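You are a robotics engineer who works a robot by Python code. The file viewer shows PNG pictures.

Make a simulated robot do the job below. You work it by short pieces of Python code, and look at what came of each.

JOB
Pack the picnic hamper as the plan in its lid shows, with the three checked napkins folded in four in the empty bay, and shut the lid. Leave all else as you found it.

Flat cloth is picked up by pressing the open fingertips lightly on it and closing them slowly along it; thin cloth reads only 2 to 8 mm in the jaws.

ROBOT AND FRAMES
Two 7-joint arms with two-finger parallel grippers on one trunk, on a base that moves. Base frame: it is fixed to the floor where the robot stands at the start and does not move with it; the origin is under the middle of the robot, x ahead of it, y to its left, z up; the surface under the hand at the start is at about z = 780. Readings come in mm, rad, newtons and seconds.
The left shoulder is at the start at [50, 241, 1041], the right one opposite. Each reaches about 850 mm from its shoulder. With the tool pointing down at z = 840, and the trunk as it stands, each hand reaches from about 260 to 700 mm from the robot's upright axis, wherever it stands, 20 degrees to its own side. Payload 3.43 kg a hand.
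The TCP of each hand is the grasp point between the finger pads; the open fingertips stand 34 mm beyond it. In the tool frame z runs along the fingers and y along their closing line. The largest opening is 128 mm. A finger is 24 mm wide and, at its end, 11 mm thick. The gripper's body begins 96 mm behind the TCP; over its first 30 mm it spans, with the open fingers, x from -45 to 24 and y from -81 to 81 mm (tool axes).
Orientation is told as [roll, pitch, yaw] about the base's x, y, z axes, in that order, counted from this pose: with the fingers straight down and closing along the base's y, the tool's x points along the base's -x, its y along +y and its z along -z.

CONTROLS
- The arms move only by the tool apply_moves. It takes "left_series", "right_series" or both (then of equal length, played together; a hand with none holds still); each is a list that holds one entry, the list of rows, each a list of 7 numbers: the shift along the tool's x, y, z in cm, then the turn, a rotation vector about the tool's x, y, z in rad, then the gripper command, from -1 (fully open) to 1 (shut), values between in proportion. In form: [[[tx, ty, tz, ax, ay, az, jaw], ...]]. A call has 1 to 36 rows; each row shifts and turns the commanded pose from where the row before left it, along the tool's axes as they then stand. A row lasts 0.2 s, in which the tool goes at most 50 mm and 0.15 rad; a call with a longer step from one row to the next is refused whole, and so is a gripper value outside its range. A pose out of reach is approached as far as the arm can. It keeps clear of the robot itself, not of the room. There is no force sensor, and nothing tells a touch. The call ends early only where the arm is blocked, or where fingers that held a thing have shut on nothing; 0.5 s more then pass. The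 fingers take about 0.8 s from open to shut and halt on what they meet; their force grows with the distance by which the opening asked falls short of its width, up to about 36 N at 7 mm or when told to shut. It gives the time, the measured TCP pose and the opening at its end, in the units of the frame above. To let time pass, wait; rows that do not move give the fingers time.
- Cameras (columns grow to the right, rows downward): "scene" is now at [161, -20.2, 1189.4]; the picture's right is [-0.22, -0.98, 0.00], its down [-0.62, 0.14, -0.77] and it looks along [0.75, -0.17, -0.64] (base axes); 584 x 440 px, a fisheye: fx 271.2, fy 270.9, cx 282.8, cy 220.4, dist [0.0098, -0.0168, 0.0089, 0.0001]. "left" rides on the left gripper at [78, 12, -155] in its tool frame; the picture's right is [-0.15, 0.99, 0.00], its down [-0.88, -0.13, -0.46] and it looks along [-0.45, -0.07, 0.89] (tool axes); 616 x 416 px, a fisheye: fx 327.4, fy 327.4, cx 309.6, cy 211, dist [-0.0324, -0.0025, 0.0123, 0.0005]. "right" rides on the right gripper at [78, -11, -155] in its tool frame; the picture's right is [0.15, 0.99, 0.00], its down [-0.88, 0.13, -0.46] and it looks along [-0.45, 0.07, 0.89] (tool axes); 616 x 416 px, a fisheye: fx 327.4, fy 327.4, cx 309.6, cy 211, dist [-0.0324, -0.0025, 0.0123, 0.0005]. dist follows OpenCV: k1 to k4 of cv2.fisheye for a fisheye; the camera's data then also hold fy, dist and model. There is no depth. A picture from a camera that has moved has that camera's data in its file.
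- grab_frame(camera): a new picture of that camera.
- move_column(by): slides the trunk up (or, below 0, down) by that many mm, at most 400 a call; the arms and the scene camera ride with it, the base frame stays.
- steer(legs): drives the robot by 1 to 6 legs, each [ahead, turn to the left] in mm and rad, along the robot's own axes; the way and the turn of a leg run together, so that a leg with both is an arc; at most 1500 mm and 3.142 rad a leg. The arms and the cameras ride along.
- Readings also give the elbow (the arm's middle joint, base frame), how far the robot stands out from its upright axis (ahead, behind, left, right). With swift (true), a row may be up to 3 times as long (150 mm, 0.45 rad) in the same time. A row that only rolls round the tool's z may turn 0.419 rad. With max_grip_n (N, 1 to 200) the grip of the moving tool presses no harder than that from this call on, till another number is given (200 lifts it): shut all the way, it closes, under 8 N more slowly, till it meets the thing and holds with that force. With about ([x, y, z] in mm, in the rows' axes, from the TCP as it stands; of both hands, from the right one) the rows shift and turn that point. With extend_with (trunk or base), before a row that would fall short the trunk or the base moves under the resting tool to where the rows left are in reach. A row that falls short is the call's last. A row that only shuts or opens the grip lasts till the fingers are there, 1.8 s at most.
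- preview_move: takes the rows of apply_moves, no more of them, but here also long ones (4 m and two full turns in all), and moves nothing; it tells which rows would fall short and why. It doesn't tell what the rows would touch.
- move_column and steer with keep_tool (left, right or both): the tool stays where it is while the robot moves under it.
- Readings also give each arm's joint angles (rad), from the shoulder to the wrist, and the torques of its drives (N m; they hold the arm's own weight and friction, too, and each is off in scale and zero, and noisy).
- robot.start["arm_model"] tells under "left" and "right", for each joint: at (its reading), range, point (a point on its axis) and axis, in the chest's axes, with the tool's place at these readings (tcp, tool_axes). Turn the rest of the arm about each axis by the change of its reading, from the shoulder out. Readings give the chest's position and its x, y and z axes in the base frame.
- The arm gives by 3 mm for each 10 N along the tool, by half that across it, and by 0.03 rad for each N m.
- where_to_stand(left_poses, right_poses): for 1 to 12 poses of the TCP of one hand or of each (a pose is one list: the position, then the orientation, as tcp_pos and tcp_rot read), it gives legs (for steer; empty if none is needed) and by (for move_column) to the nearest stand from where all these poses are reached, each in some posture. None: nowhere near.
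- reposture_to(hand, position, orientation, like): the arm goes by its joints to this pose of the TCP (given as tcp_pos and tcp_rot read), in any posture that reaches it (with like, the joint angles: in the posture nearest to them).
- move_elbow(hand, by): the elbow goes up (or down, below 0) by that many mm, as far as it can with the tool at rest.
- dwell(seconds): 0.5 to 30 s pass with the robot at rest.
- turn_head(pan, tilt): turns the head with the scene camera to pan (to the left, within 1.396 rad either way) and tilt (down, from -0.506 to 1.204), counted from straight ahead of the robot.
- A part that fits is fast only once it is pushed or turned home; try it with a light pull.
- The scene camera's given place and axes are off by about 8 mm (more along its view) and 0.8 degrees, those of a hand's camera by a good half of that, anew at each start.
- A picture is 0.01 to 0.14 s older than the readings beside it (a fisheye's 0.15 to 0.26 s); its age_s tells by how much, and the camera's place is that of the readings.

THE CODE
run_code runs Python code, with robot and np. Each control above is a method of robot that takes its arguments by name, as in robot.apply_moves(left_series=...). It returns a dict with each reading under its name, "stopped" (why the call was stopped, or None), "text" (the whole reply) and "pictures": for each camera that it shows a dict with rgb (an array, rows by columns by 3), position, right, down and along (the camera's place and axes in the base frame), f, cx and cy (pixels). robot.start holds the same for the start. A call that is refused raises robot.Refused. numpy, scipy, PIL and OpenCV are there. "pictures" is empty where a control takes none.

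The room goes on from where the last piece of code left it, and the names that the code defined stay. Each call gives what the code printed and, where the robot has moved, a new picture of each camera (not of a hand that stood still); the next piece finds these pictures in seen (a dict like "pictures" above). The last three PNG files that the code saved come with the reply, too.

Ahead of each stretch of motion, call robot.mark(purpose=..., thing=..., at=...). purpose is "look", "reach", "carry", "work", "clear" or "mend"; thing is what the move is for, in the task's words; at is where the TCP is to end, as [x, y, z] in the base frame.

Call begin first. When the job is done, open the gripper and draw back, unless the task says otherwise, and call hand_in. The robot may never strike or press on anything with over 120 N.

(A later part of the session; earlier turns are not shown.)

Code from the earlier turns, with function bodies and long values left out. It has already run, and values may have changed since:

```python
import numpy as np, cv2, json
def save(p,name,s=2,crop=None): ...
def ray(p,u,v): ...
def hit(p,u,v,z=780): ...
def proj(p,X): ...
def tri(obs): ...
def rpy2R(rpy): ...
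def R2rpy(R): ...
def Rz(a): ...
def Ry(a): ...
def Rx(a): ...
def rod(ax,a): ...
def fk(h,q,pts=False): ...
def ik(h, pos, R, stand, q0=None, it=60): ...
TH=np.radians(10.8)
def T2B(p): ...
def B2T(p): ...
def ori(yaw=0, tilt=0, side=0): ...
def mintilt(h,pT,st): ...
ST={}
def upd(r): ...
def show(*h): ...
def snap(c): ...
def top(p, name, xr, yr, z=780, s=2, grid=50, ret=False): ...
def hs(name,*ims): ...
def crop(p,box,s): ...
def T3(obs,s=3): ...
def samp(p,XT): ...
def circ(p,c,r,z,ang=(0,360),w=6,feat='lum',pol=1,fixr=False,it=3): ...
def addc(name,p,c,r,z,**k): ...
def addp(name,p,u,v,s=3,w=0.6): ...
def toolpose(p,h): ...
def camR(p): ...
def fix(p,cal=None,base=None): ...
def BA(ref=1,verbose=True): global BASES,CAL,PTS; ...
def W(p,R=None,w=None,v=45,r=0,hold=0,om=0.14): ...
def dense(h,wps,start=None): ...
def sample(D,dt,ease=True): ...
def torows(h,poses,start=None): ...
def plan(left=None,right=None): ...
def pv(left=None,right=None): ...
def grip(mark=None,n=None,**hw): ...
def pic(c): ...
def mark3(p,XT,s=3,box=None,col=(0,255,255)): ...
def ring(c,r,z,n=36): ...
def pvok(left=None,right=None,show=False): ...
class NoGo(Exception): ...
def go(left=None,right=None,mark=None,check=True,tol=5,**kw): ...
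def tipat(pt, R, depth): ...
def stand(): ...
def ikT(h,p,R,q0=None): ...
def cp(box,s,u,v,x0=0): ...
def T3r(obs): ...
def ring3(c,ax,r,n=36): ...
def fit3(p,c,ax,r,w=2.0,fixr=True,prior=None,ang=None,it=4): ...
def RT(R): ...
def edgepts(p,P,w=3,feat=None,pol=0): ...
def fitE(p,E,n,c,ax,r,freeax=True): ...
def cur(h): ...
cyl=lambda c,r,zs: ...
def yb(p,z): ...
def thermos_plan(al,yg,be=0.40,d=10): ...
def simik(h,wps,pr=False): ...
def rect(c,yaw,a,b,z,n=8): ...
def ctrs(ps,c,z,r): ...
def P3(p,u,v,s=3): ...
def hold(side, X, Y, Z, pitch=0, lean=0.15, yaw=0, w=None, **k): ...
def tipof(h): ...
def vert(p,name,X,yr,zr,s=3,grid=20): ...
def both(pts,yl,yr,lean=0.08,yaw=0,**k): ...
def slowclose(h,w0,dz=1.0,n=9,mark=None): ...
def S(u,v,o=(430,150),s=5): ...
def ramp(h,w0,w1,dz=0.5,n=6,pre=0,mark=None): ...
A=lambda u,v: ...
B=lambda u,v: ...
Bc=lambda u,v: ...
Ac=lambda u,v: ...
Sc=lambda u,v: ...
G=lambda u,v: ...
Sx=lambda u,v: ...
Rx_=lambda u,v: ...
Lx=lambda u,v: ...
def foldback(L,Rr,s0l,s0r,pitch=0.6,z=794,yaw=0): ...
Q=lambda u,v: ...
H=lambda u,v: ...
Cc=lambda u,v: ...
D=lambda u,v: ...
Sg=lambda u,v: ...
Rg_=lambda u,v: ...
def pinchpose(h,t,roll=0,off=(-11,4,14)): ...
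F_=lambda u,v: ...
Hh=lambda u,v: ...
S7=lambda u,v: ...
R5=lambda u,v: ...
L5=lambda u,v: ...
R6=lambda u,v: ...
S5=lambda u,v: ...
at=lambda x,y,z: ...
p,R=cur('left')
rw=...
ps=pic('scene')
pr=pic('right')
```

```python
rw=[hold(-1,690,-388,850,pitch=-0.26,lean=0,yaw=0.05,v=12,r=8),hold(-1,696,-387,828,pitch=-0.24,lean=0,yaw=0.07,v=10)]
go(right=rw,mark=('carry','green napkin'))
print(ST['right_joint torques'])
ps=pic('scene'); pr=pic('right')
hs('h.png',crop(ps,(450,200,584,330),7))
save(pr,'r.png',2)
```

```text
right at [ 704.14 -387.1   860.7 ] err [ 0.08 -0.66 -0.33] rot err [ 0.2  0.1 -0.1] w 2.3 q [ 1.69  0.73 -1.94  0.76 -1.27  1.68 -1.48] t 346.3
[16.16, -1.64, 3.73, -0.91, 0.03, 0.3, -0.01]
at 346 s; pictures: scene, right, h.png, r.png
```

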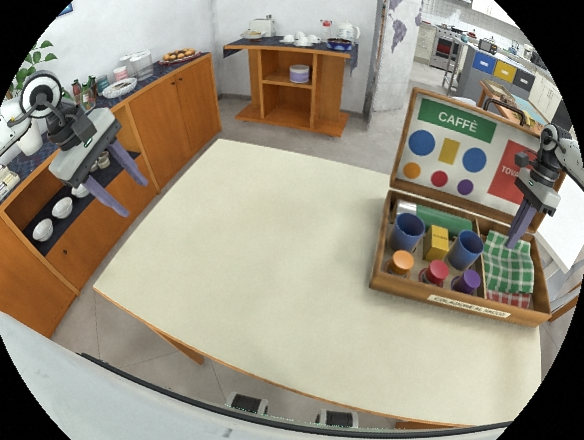

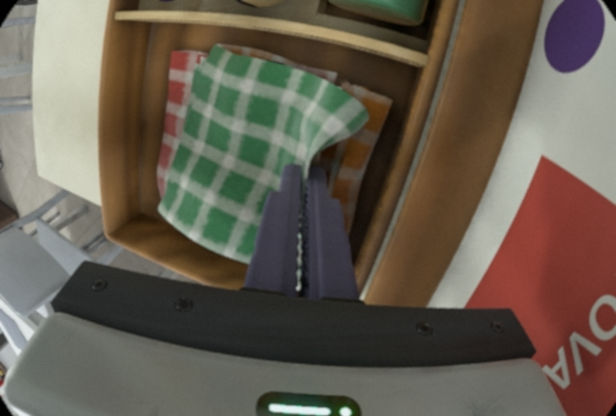

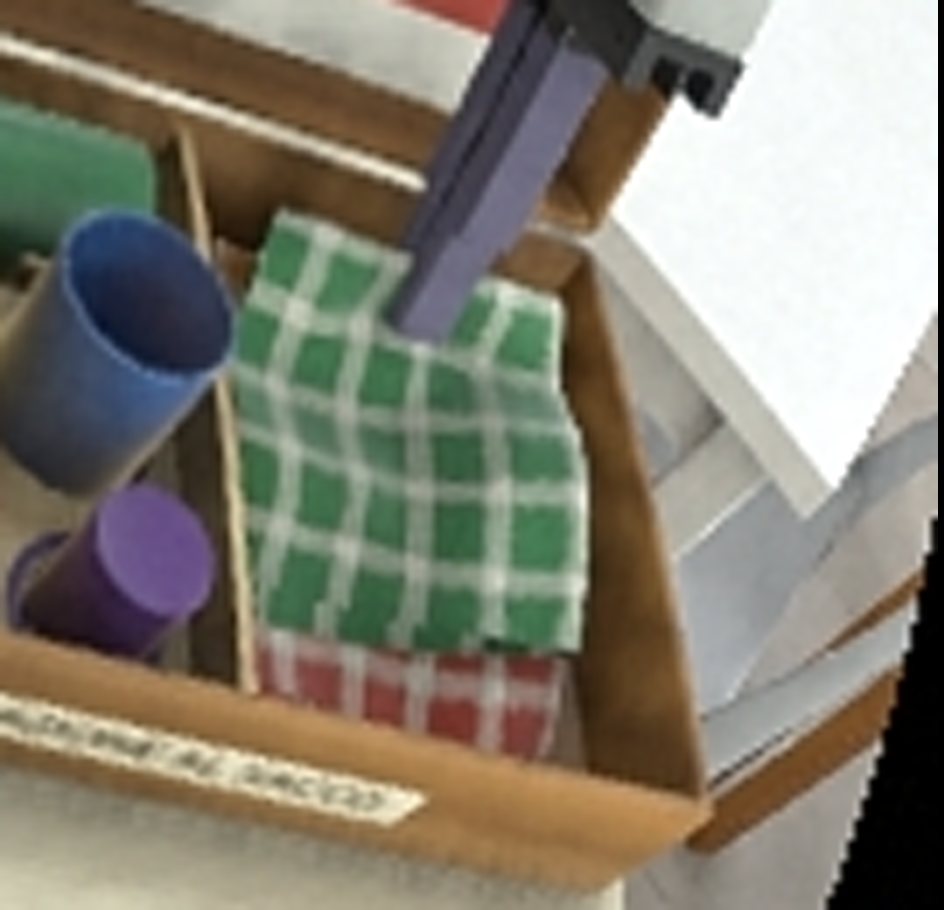

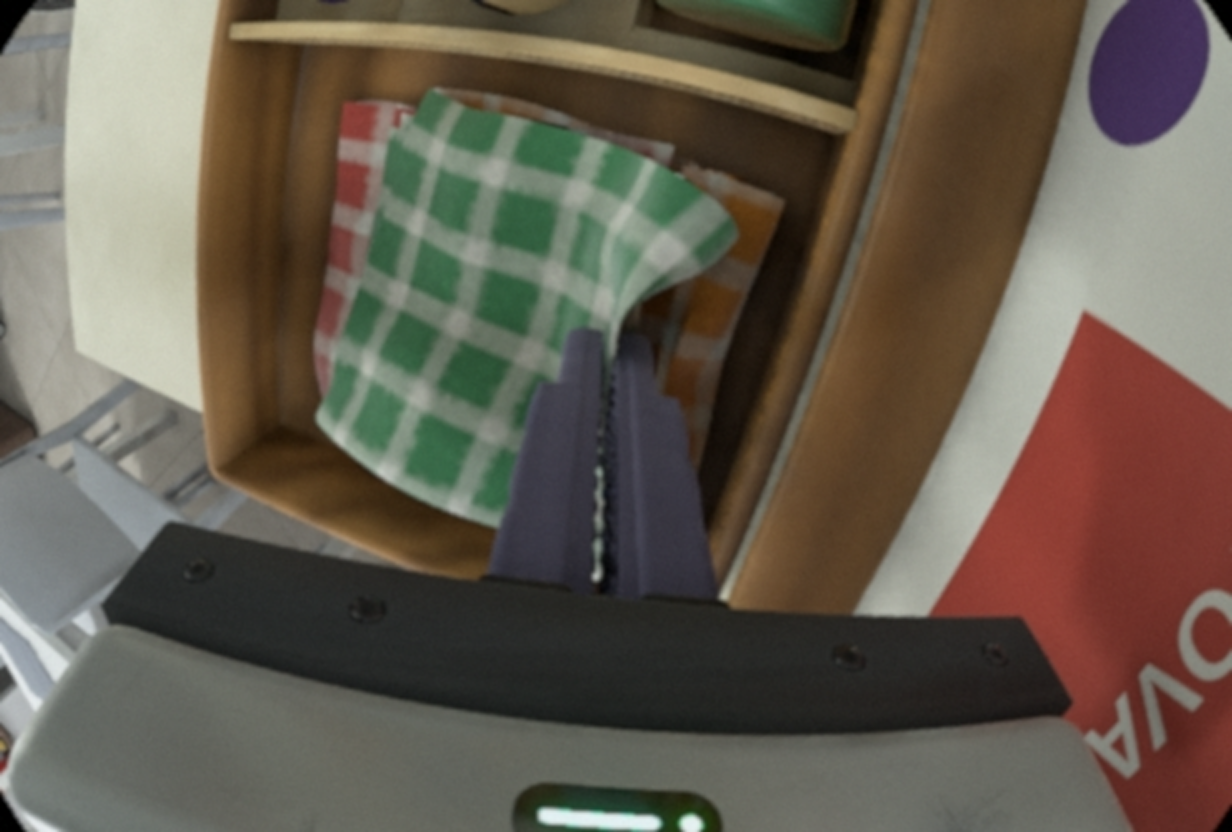

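```python
grip(right=22,mark=('clear','green napkin'))
go(right=[hold(-1,712,-387,862,pitch=-0.1,lean=0,yaw=0.05,v=15,r=12),hold(-1,690,-384,900,pitch=0.05,lean=0,v=20,r=15),hold(-1,635,-372,935,pitch=0.12,lean=0.05,v=25,w=50)],mark=('clear','green napkin'))
ps=pic('scene'); pr=pic('right')
hs('h.png',crop(ps,(465,215,560,320),9))
save(pr,'r.png',2)
top(pr,'t.png',(520,770),(-500,-280),820,4,grid=20)
```

```text
right grip 22.6 [ 704.25 -387.02  861.3 ] None
right at [ 630.72 -373.3   968.3 ] err [-0.21  0.4  -0.41] rot err [-0.2 -0.3 -0. ] w 50.3 q [ 2.09  1.24 -1.91  1.67 -1.42  1.59 -1.01] t 349.4
at 349 s; pictures: scene, right, h.png, r.png, t.png
```

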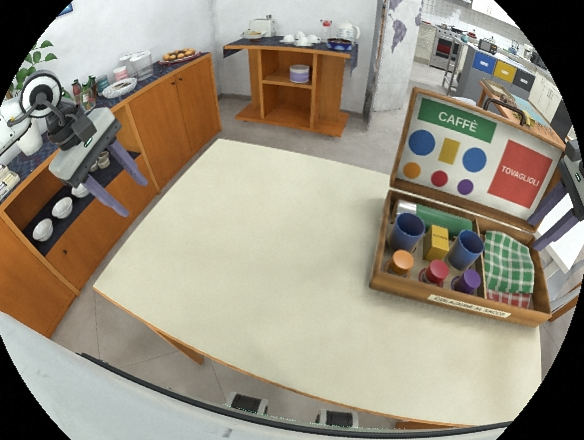

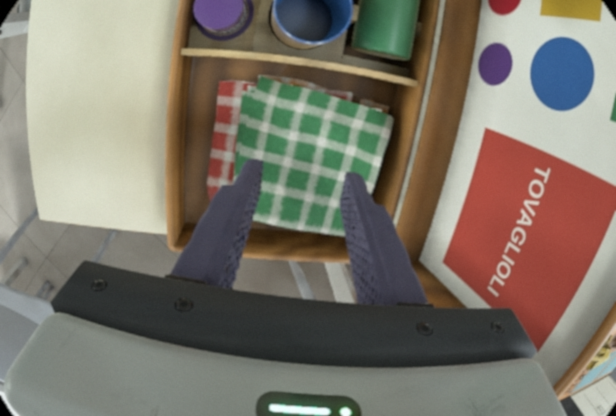

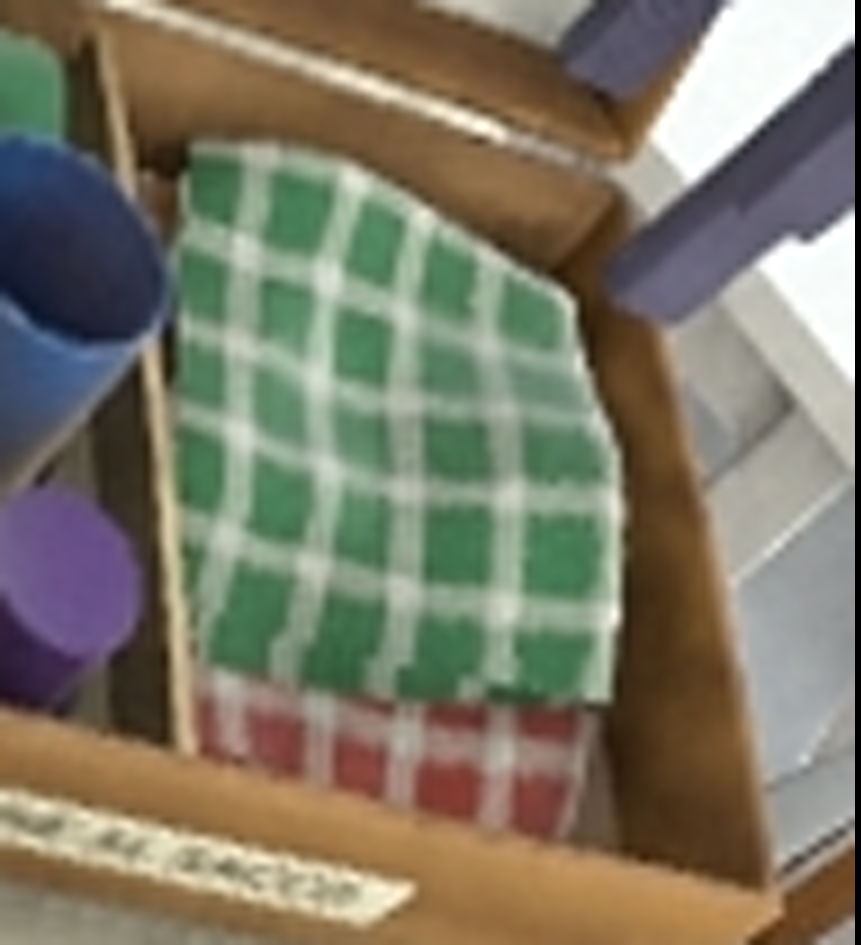

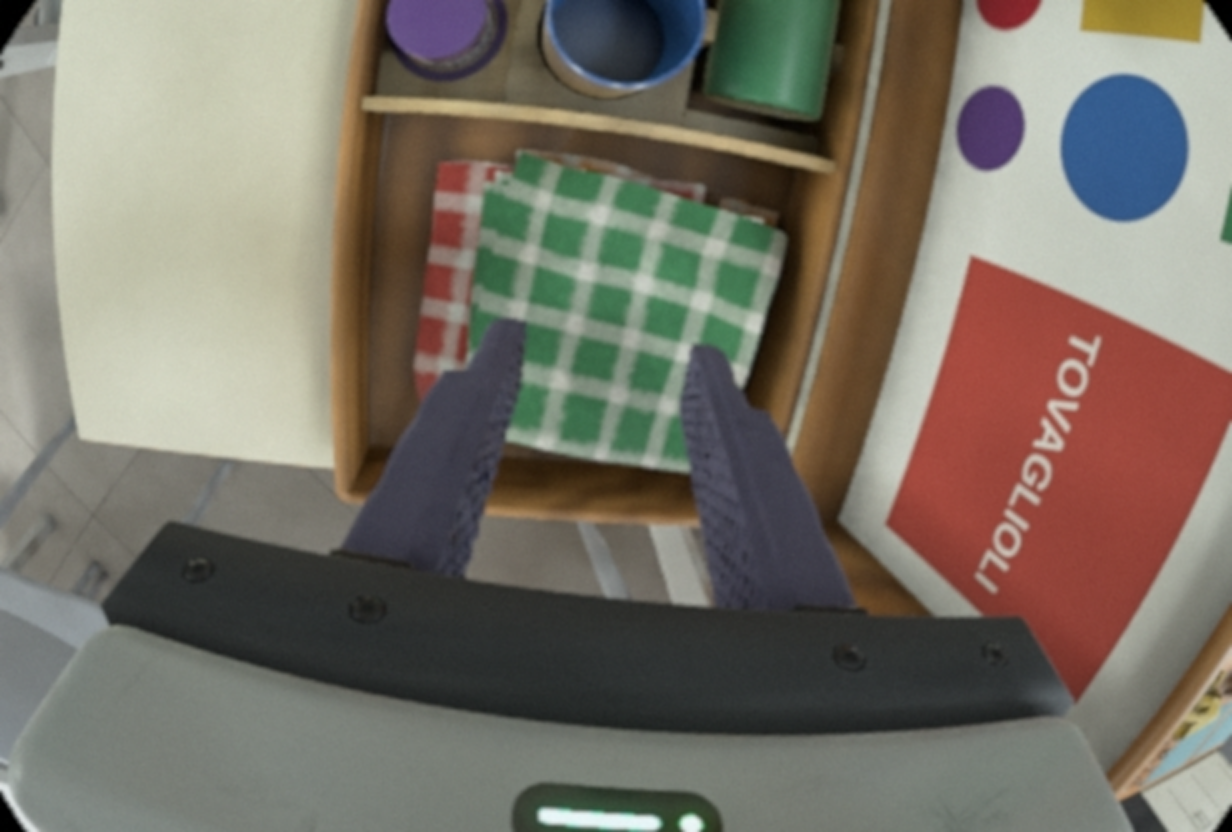

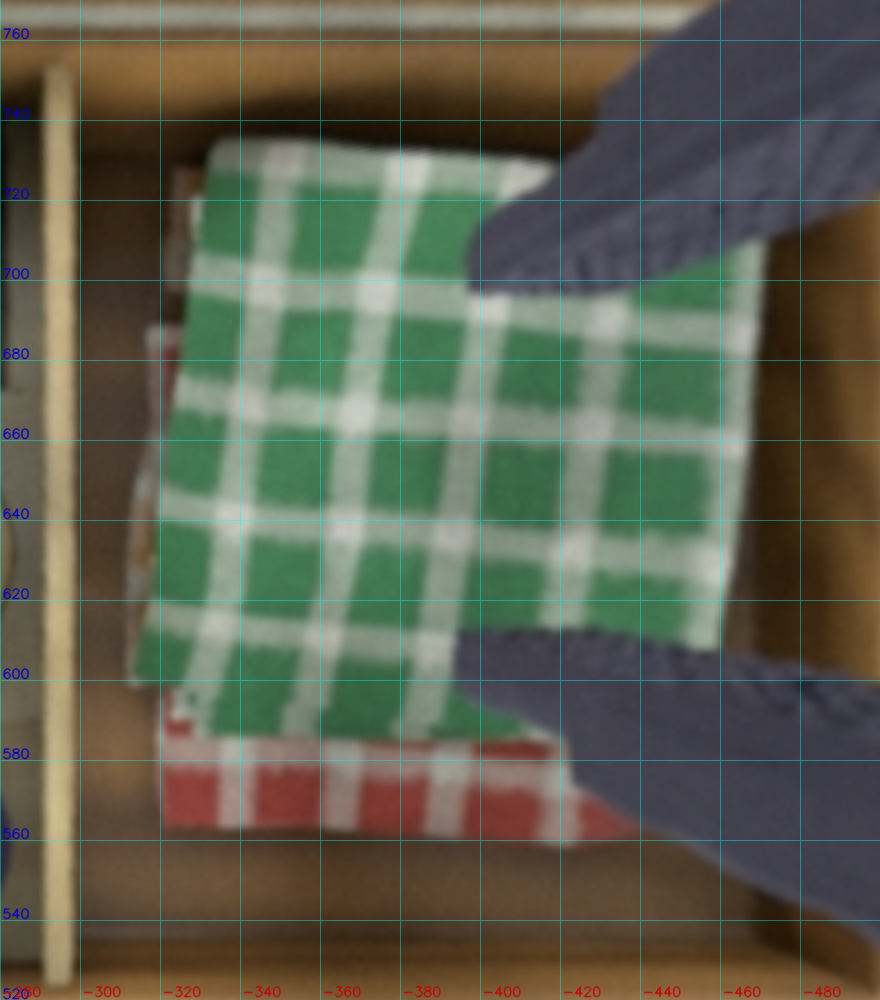

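```python
S0=pic('scene'); R0=pic('right')
Q9=lambda u,v:S(u,v,(465,215),9)
print('green crossings',T3r([(S0,*Q9(330,272)),(R0,*H(703,300))]),T3r([(S0,*Q9(505,495)),(R0,*H(610,400))]),T3r([(S0,*Q9(188,147)),(R0,*H(787,235))]))
hs('h.png',crop(S0,(400,70,584,240),6))
hs('r.png',crop(R0,(370,0,616,330),3))
```

```text
green crossings (array([ 697.72, -372.73,  821.88]), [0.7, 0.7]) (array([ 660.57, -443.05,  800.99]), [4.1, 4.1]) (array([ 738.01, -334.56,  813.07]), [0.1, 0.1])
at 349 s; pictures: h.png, r.png
```

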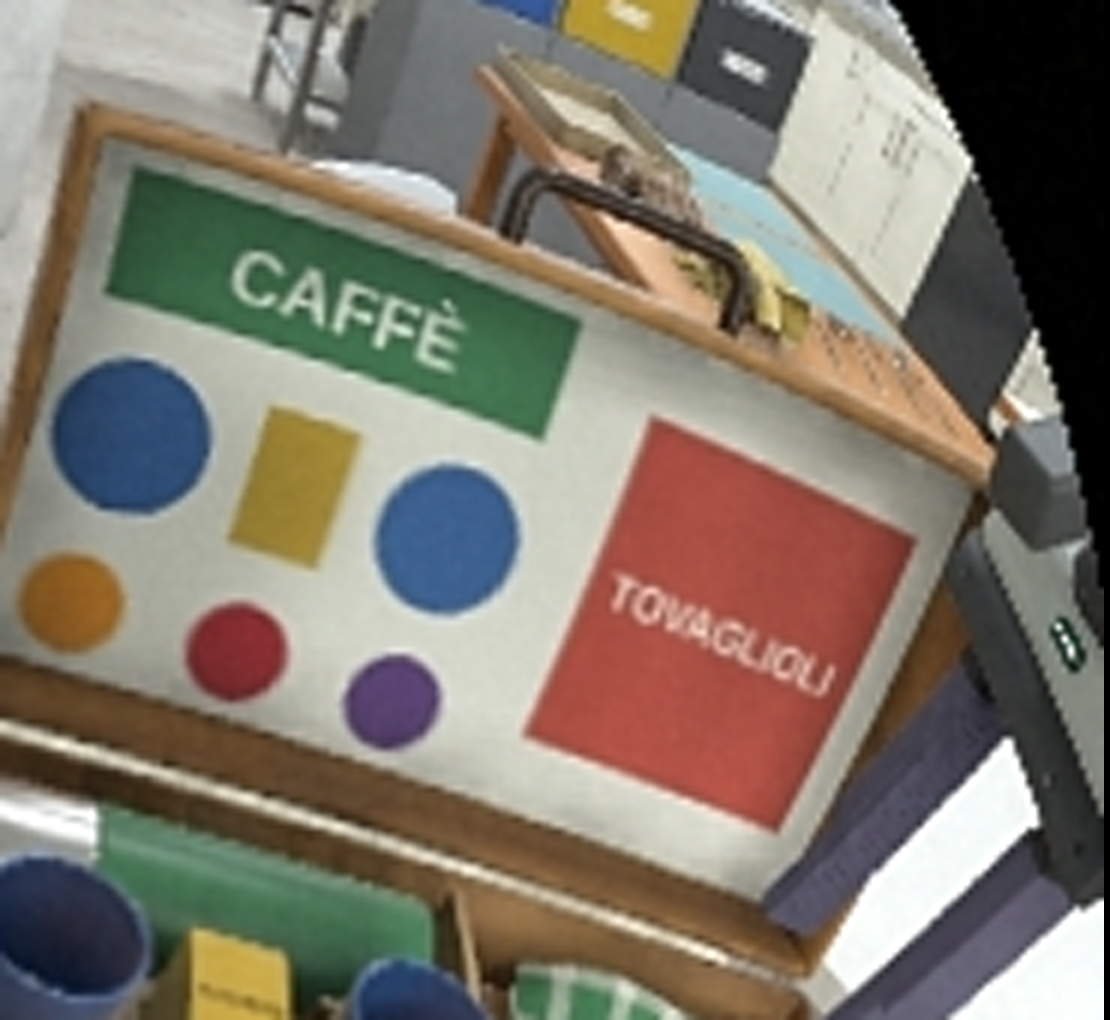

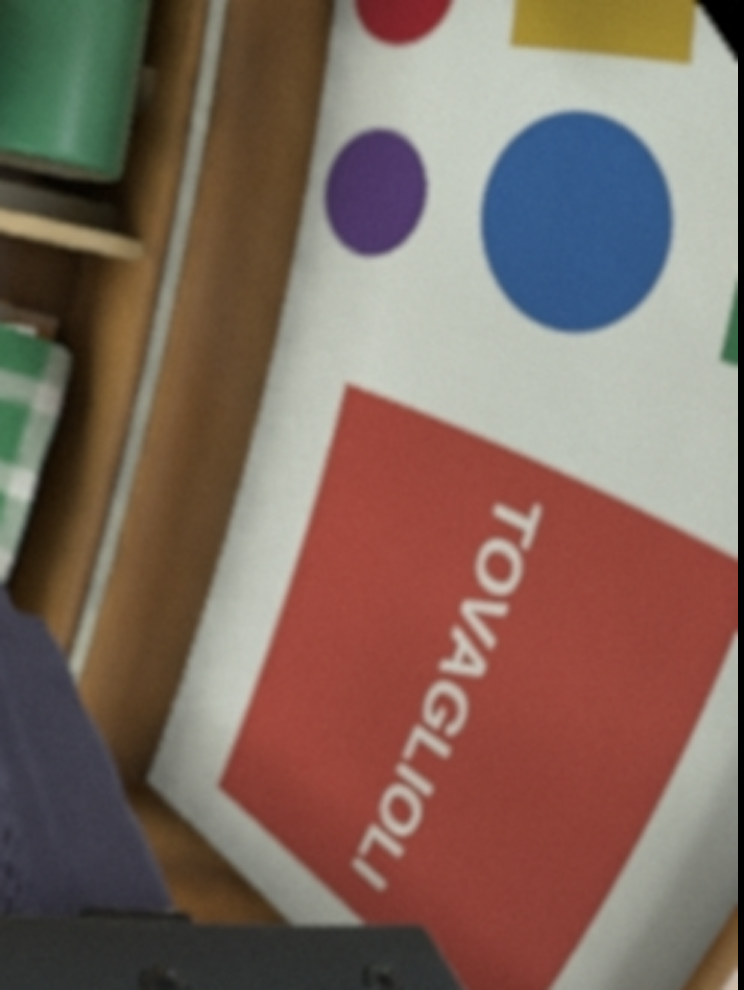

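```python
import inspect
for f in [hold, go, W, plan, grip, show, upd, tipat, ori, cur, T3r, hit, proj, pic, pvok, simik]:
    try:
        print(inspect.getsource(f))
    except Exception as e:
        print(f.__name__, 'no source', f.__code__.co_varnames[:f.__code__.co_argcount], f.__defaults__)
show()
p=pic('scene'); save(p,'sc',2)
```

```text
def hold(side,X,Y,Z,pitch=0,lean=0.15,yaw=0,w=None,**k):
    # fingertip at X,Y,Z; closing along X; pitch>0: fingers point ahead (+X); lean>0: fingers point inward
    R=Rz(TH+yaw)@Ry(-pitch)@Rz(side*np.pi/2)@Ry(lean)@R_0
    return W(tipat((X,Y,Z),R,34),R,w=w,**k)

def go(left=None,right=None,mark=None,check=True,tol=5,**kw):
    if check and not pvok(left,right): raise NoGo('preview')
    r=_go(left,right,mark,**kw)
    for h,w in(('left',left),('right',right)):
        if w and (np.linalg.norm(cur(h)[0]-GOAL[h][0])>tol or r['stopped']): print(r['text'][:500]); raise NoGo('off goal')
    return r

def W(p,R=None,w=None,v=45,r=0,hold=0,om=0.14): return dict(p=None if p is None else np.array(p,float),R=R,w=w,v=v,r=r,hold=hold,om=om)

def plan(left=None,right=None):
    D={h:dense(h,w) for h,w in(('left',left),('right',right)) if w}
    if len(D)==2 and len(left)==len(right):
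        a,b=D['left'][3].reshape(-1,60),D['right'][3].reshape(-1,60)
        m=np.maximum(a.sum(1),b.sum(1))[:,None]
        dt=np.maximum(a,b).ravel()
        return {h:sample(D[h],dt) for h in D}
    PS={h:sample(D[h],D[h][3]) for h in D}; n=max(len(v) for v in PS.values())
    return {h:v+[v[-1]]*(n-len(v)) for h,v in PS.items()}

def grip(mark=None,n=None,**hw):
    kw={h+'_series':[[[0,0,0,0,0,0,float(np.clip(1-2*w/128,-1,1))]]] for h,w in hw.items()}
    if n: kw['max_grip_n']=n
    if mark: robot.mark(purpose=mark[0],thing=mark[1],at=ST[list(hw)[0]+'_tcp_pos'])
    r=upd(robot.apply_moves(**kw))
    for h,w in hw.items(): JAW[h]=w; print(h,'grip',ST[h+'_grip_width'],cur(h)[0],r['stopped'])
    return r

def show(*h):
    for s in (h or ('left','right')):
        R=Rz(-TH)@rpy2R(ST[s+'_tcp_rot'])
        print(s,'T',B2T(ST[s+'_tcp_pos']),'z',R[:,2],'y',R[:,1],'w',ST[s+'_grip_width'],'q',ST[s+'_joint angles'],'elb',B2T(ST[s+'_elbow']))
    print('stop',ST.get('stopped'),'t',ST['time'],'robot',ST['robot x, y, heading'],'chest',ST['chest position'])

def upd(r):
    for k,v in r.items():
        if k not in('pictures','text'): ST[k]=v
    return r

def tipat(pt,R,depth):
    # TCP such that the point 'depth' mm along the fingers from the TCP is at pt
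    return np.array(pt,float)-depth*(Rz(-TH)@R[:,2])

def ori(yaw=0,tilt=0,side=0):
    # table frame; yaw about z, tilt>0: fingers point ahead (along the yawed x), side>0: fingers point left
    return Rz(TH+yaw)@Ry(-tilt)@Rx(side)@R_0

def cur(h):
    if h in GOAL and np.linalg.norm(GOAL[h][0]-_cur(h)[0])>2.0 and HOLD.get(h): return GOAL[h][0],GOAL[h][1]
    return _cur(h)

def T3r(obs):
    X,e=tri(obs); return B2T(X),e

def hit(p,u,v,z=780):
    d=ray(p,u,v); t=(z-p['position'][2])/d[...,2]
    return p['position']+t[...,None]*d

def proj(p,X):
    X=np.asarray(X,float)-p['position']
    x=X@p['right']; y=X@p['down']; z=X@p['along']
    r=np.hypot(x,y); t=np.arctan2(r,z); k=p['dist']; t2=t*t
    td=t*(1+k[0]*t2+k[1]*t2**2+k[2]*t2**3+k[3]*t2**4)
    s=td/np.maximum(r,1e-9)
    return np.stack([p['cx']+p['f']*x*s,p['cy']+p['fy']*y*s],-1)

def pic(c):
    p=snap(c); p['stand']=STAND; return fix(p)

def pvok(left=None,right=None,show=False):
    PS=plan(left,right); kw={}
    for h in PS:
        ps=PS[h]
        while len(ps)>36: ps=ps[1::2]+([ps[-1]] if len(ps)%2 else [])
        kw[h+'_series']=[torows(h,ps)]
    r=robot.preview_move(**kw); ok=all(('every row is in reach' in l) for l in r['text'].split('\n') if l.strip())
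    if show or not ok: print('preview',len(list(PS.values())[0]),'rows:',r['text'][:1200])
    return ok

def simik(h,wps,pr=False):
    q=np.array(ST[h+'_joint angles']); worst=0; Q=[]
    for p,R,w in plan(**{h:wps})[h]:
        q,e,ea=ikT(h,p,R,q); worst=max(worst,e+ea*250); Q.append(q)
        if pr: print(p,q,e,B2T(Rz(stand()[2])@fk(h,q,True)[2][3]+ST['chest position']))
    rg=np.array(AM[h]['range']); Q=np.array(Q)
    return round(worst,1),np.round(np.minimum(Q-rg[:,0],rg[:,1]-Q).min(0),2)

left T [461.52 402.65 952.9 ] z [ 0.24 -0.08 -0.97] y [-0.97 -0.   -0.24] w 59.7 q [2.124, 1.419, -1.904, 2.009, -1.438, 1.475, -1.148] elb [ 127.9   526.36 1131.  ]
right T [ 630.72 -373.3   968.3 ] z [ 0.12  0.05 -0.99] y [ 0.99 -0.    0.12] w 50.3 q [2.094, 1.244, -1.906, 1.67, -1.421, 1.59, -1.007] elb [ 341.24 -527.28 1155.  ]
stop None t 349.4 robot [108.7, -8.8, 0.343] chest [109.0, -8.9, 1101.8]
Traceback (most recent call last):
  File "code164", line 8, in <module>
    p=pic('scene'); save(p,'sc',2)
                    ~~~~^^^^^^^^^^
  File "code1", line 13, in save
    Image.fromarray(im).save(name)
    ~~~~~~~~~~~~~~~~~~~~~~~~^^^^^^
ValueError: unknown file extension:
at 349 s; pictures: none, as the robot has not moved
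```

```python
save(p,'sc.png',2)
pr=pic('right'); save(pr,'rc.png',2)
print(ST.keys())
```

```text
dict_keys(['stopped', 'time', 'left_tcp_pos', 'left_tcp_rot', 'left_grip_width', 'left_joint angles', 'left_joint torques', 'left_elbow', 'right_tcp_pos', 'right_tcp_rot', 'right_grip_width', 'right_joint angles', 'right_joint torques', 'right_elbow', 'trunk travel left (down, up)', 'robot x, y, heading', 'stands out', 'chest position', 'chest axes', 'head pan, tilt', 'arm_model', 'taken', "left joints allow a turn about the tool's z of", 'left hand out of reach, approached as far as the arm can', "right joints allow a turn about the tool's z of"])
at 349 s; pictures: sc.png, rc.png
```

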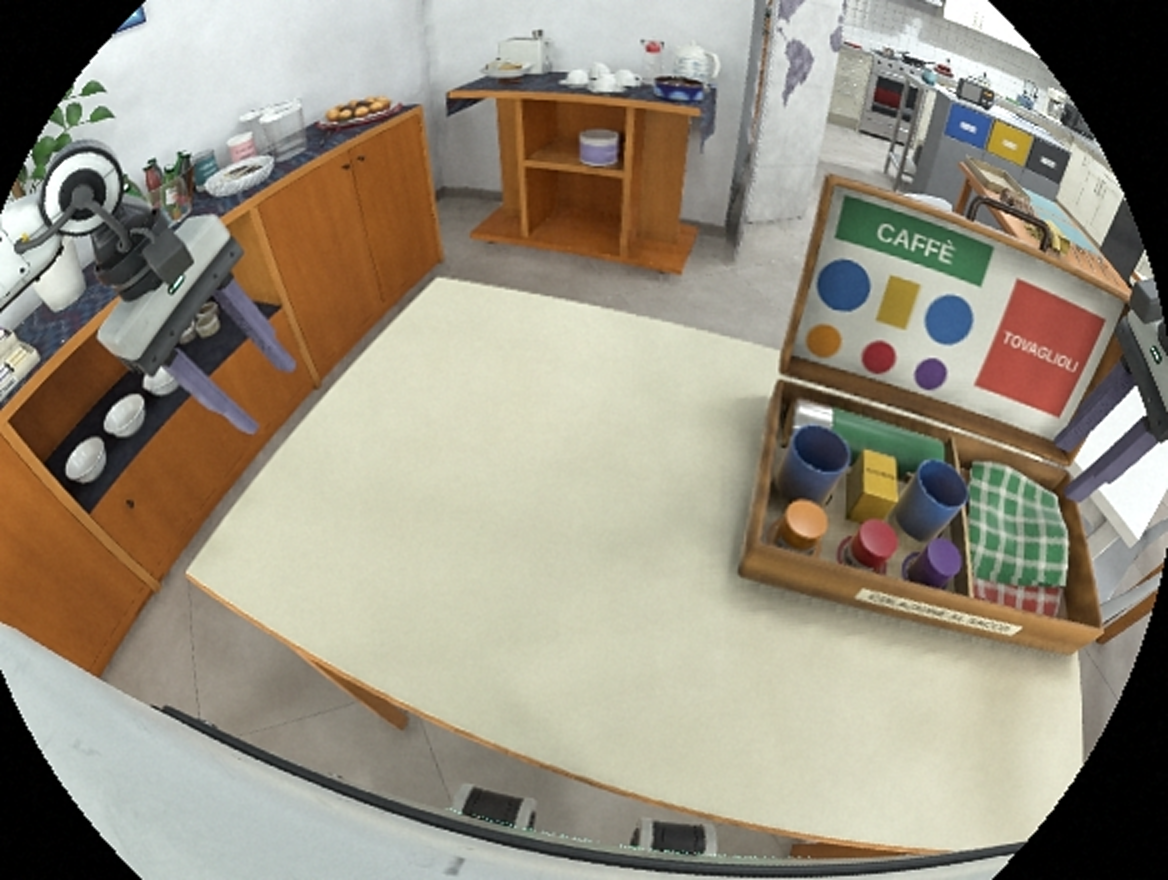

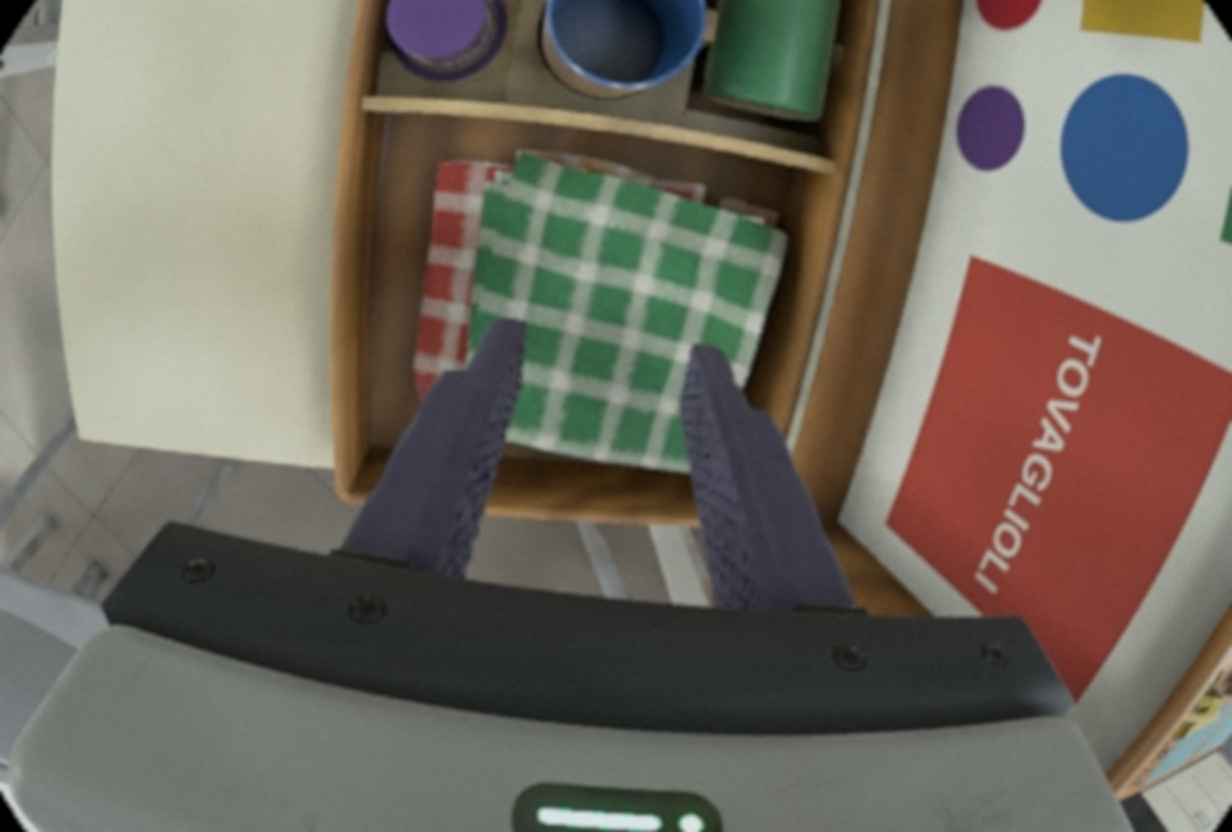

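```python
S0=p
robot.mark(purpose='reach',thing='hamper lid handle',at=[float(x) for x in np.array(ST['right_tcp_pos'])+[0,0,110]])
r=upd(robot.move_column(by=110)); show()
S1=pic('scene'); R1=pic('right')
hs('h.png',crop(S0,(400,70,584,200),6))
hs('h1.png',crop(S1,(390,110,574,240),6))
save(R1,'rc.png',2)
```

```text
left T [ 462.47  402.27 1061.9 ] z [ 0.24 -0.08 -0.97] y [-0.97 -0.   -0.24] w 59.7 q [2.169, 1.414, -1.962, 2.007, -1.435, 1.461, -1.15] elb [ 127.71  525.38 1244.  ]
right T [ 630.51 -373.36 1077.7 ] z [ 0.12  0.05 -0.99] y [ 0.99 -0.    0.12] w 50.3 q [2.115, 1.243, -1.936, 1.67, -1.414, 1.581, -1.009] elb [ 341.24 -527.28 1267.  ]
stop None t 351.2 robot [108.7, -8.8, 0.343] chest [109.1, -8.9, 1212.4]
at 351 s; pictures: scene, right, left, h.png, h1.png, rc.png
```

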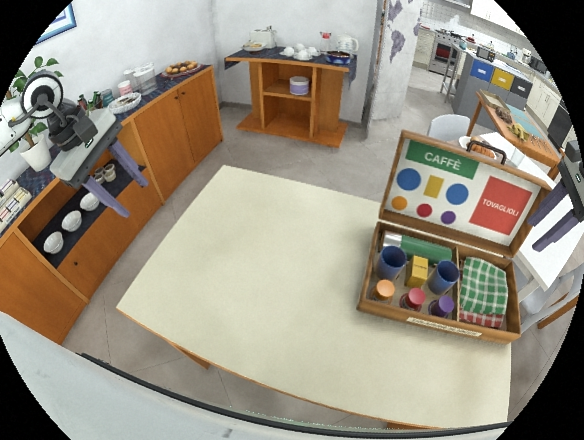

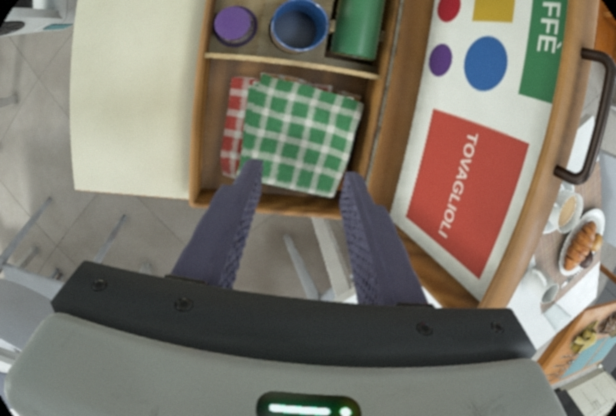

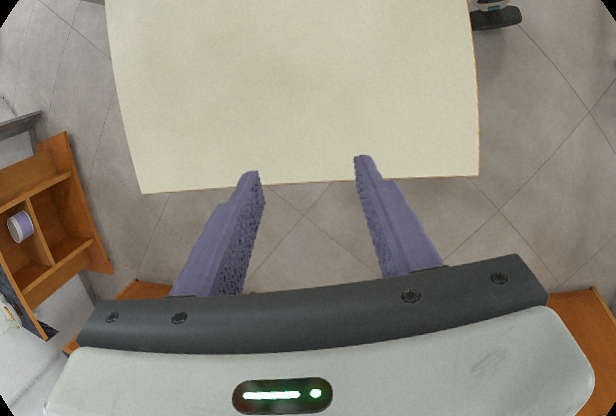

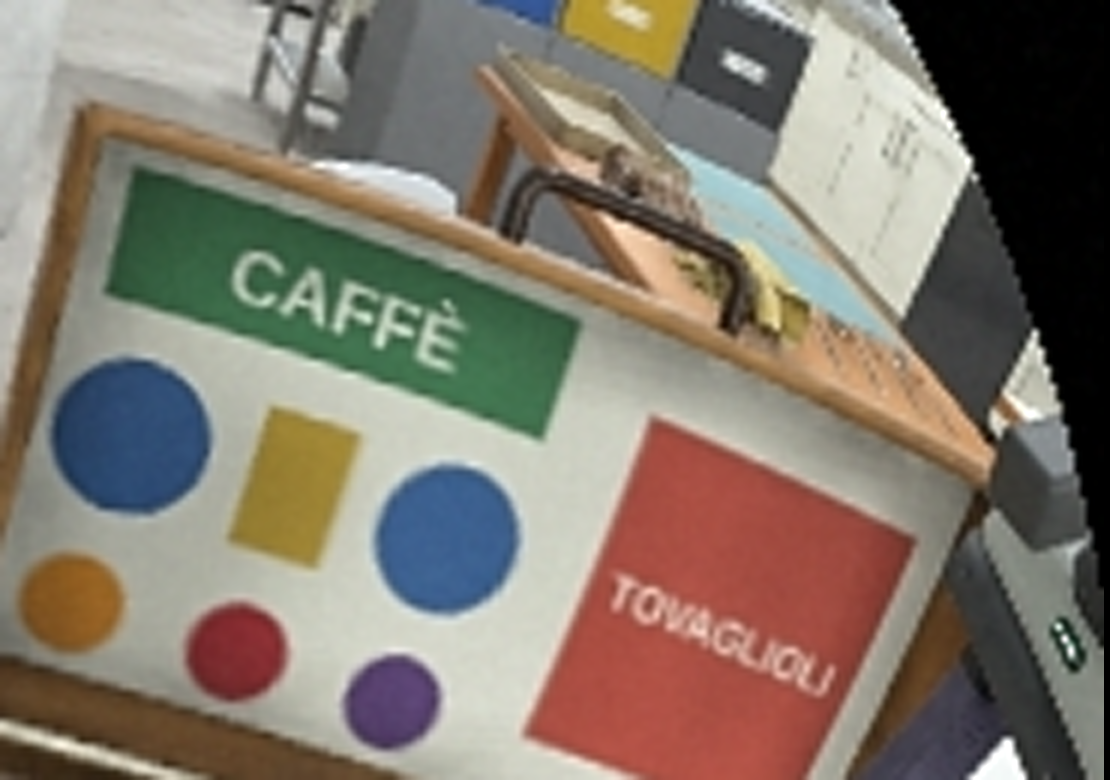

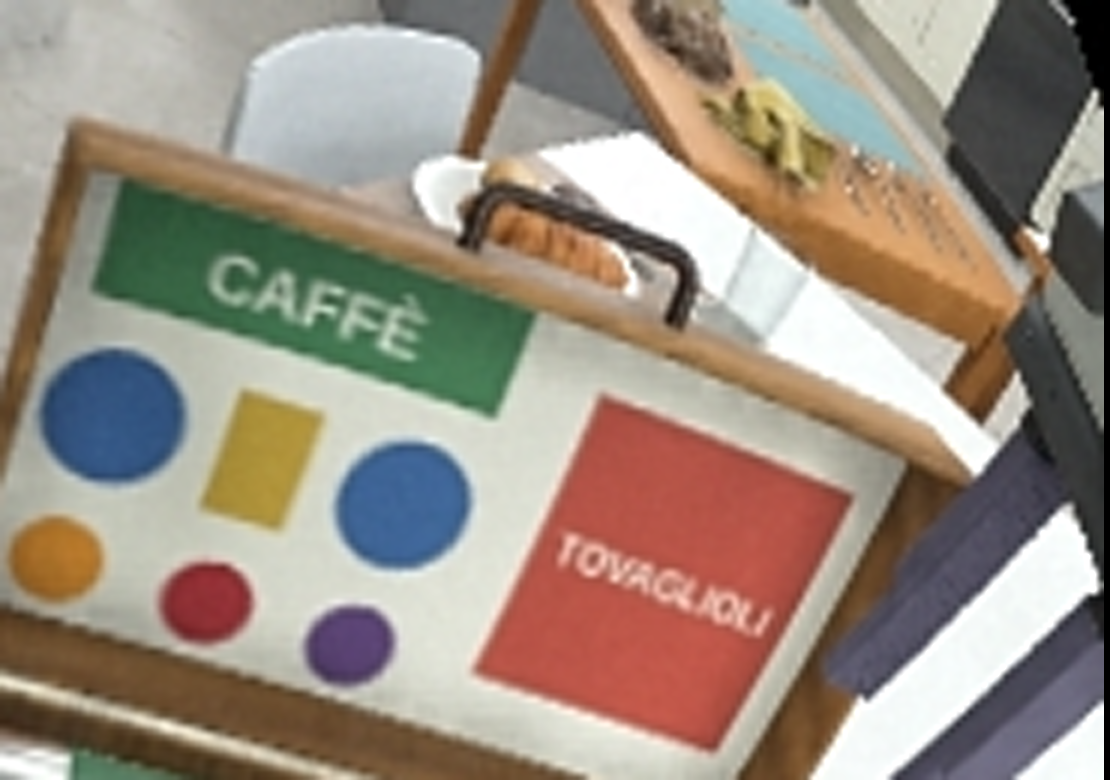

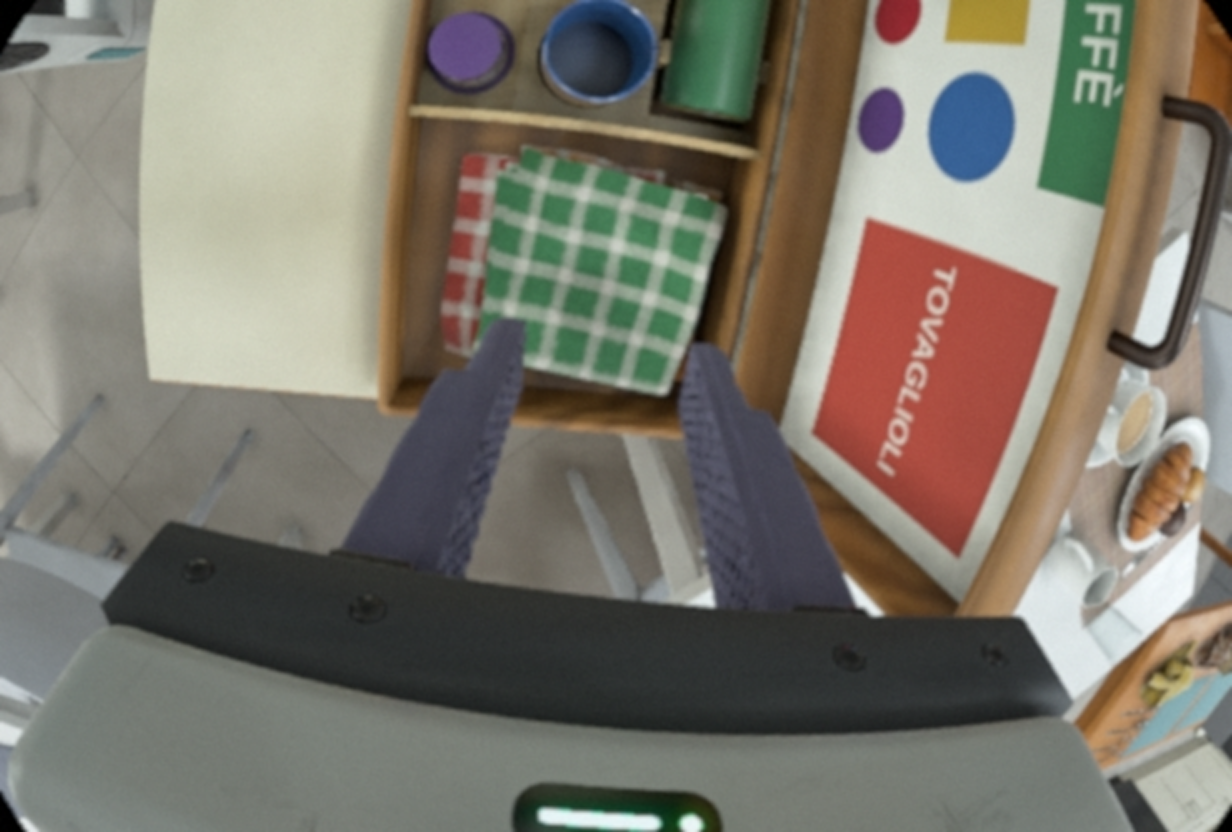

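```python
A=lambda u,v:S(u,v,(400,70),6); B=lambda u,v:S(u,v,(390,110),6)
def t(name,*o):
    X,e=T3r([(p,*uv) for p,uv in o]); print(name,np.round(X,1),np.round(e,1)); return X
f1=t('footL',(S0,A(510,238)),(S1,B(468,243)),(R1,H(1168,107)))
f2=t('footR',(S0,A(728,328)),(S1,B(675,322)),(R1,H(1116,342)))
c1=t('cornL',(S0,A(535,180)),(S1,B(495,193)),(R1,H(1221,122)))
c2=t('cornR',(S0,A(740,262)),(S1,B(688,264)),(R1,H(1163,358)))
t('red TL',(S0,A(652,416)),(S1,B(603,394)),(R1,H(1057,288)))
t('red TR',(S0,A(917,541)),(S1,B(853,494)),(R1,H(960,558)))
t('red BL',(S0,A(524,736)),(S1,B(474,672)),(R1,H(867,217)),(R0,H(972,256)))
t('red BR',(S1,B(716,752)),(R1,H(813,434)),(R0,H(886,524)))
t('green BR',(S0,A(543,440)),(S1,B(497,417)),(R1,H(1038,186)))
hs('h.png',crop(R1,(500,20,616,220),5),crop(R1,(340,0,460,260),4))
```

```text
footL [ 832.7 -227.3 1065.7] [0.7 0.8 1.4]
footR [ 831.4 -327.3 1067. ] [1.2 0.4 0.9]
cornL [ 835.4 -229.7 1090. ] [0.4 0.3 0.2]
cornR [ 836.7 -323.7 1090.8] [2.2 0.6 2.3]
red TL [ 839.1 -317.5 1017.9] [1.2 0.3 1.5]
red TR [ 838.5 -464.3 1018.7] [0.5 0.8 0.4]
red BL [ 808.5 -317.6  875.4] [0.5 0.1 0.5 0.5]
red BR [ 808.5 -465.6  875.6] [0.2 0.1 0.3]
green BR [ 833.6 -273.9  993. ] [0.7 0.  0.7]
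at 351 s; pictures: h.png
```

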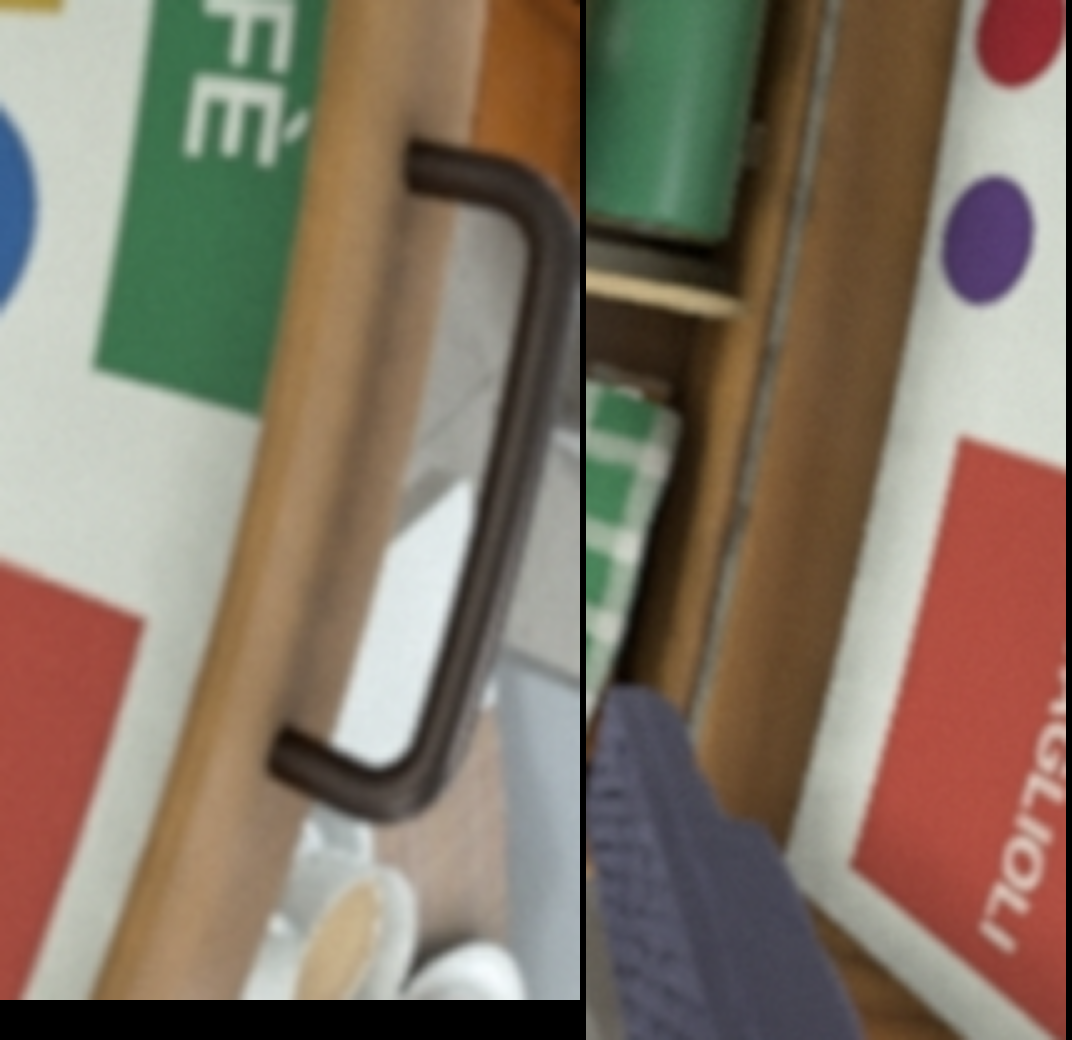

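```python
def line_xz(obs):
    # line along Y: intersect rays in the XZ plane
    Aa=[];bb=[]
    for p,(u,v) in obs:
        o=B2T(p['position']); d=Rz(-TH)@ray(p,u,v); n=np.array([-d[2],d[0]]); n/=np.linalg.norm(n)
        Aa.append(n); bb.append(n@o[[0,2]])
    Aa=np.array(Aa);bb=np.array(bb); x=np.linalg.lstsq(Aa,bb,rcond=None)[0]
    return x,Aa@x-bb
C=lambda u,v:S(u,v,(500,20),5); D=lambda u,v:S(u-586,v,(340,0),4)
print('bar',line_xz([(S0,A(600,198)),(S0,A(680,233)),(S1,B(560,212)),(S1,B(630,238)),(R1,C(537,350)),(R1,C(500,520)),(R1,C(455,690))]))
print('gap',line_xz([(S0,A(60,740)),(S0,A(130,764)),(S1,B(60,698)),(S1,B(200,742)),(R1,D(800,200)),(R1,D(745,500)),(R1,D(710,680)),(R0,H(868,100)),(R0,H(826,310))]))
print('rim free edge (inner)',line_xz([(S0,A(400,222)),(S0,A(800,388)),(S1,B(400,262)),(S1,B(800,403)),(R1,C(262,415)),(R1,C(195,690))]))
print('back edge',line_xz([(S1,B(300,178)),(S1,B(800,368)),(R1,C(425,370)),(R1,C(362,640)),(S0,A(400,196)),(S0,A(800,362))]))
# overlay
def ov(p,box,s,lines):
    im=crop(p,box,s).copy()
    for (x,z,col,y0,y1) in lines:
        P=np.array([[x,y,z] for y in np.linspace(y0,y1,30)]); uv=(proj(p,T2B(P))-box[:2]+0.5)*s-0.5
        for a in uv: cv2.circle(im,(int(round(a[0])),int(round(a[1]))),1,col,-1)
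    return im
L=[(837,1093,(0,255,0),-235,-320),(757,838,(255,0,0),-62,-493),(524,835,(0,0,255),-62,-493),(755,835,(0,0,255),-62,-493)]
hs('h.png',ov(R1,np.array([170,0,616,330]),3,L))
hs('h1.png',ov(S1,np.array([345,110,574,350]),5,L))
```

```text
bar (array([ 830.13, 1094.79]), array([-0.18, -0.19,  0.63,  0.21, -0.04, -0.12, -0.31]))
gap (array([755.66, 839.37]), array([-2.04, -0.64,  0.76,  2.6 ,  0.24, -0.18, -1.12,  0.47, -0.19]))
rim free edge (inner) (array([ 798.38, 1068.28]), array([ 0.43, -0.28,  2.  , -2.19,  0.26, -0.21]))
back edge (array([ 845.78, 1063.22]), array([-0.4 ,  0.87,  0.07, -0.31,  0.38, -0.61]))
at 351 s; pictures: h.png, h1.png
```

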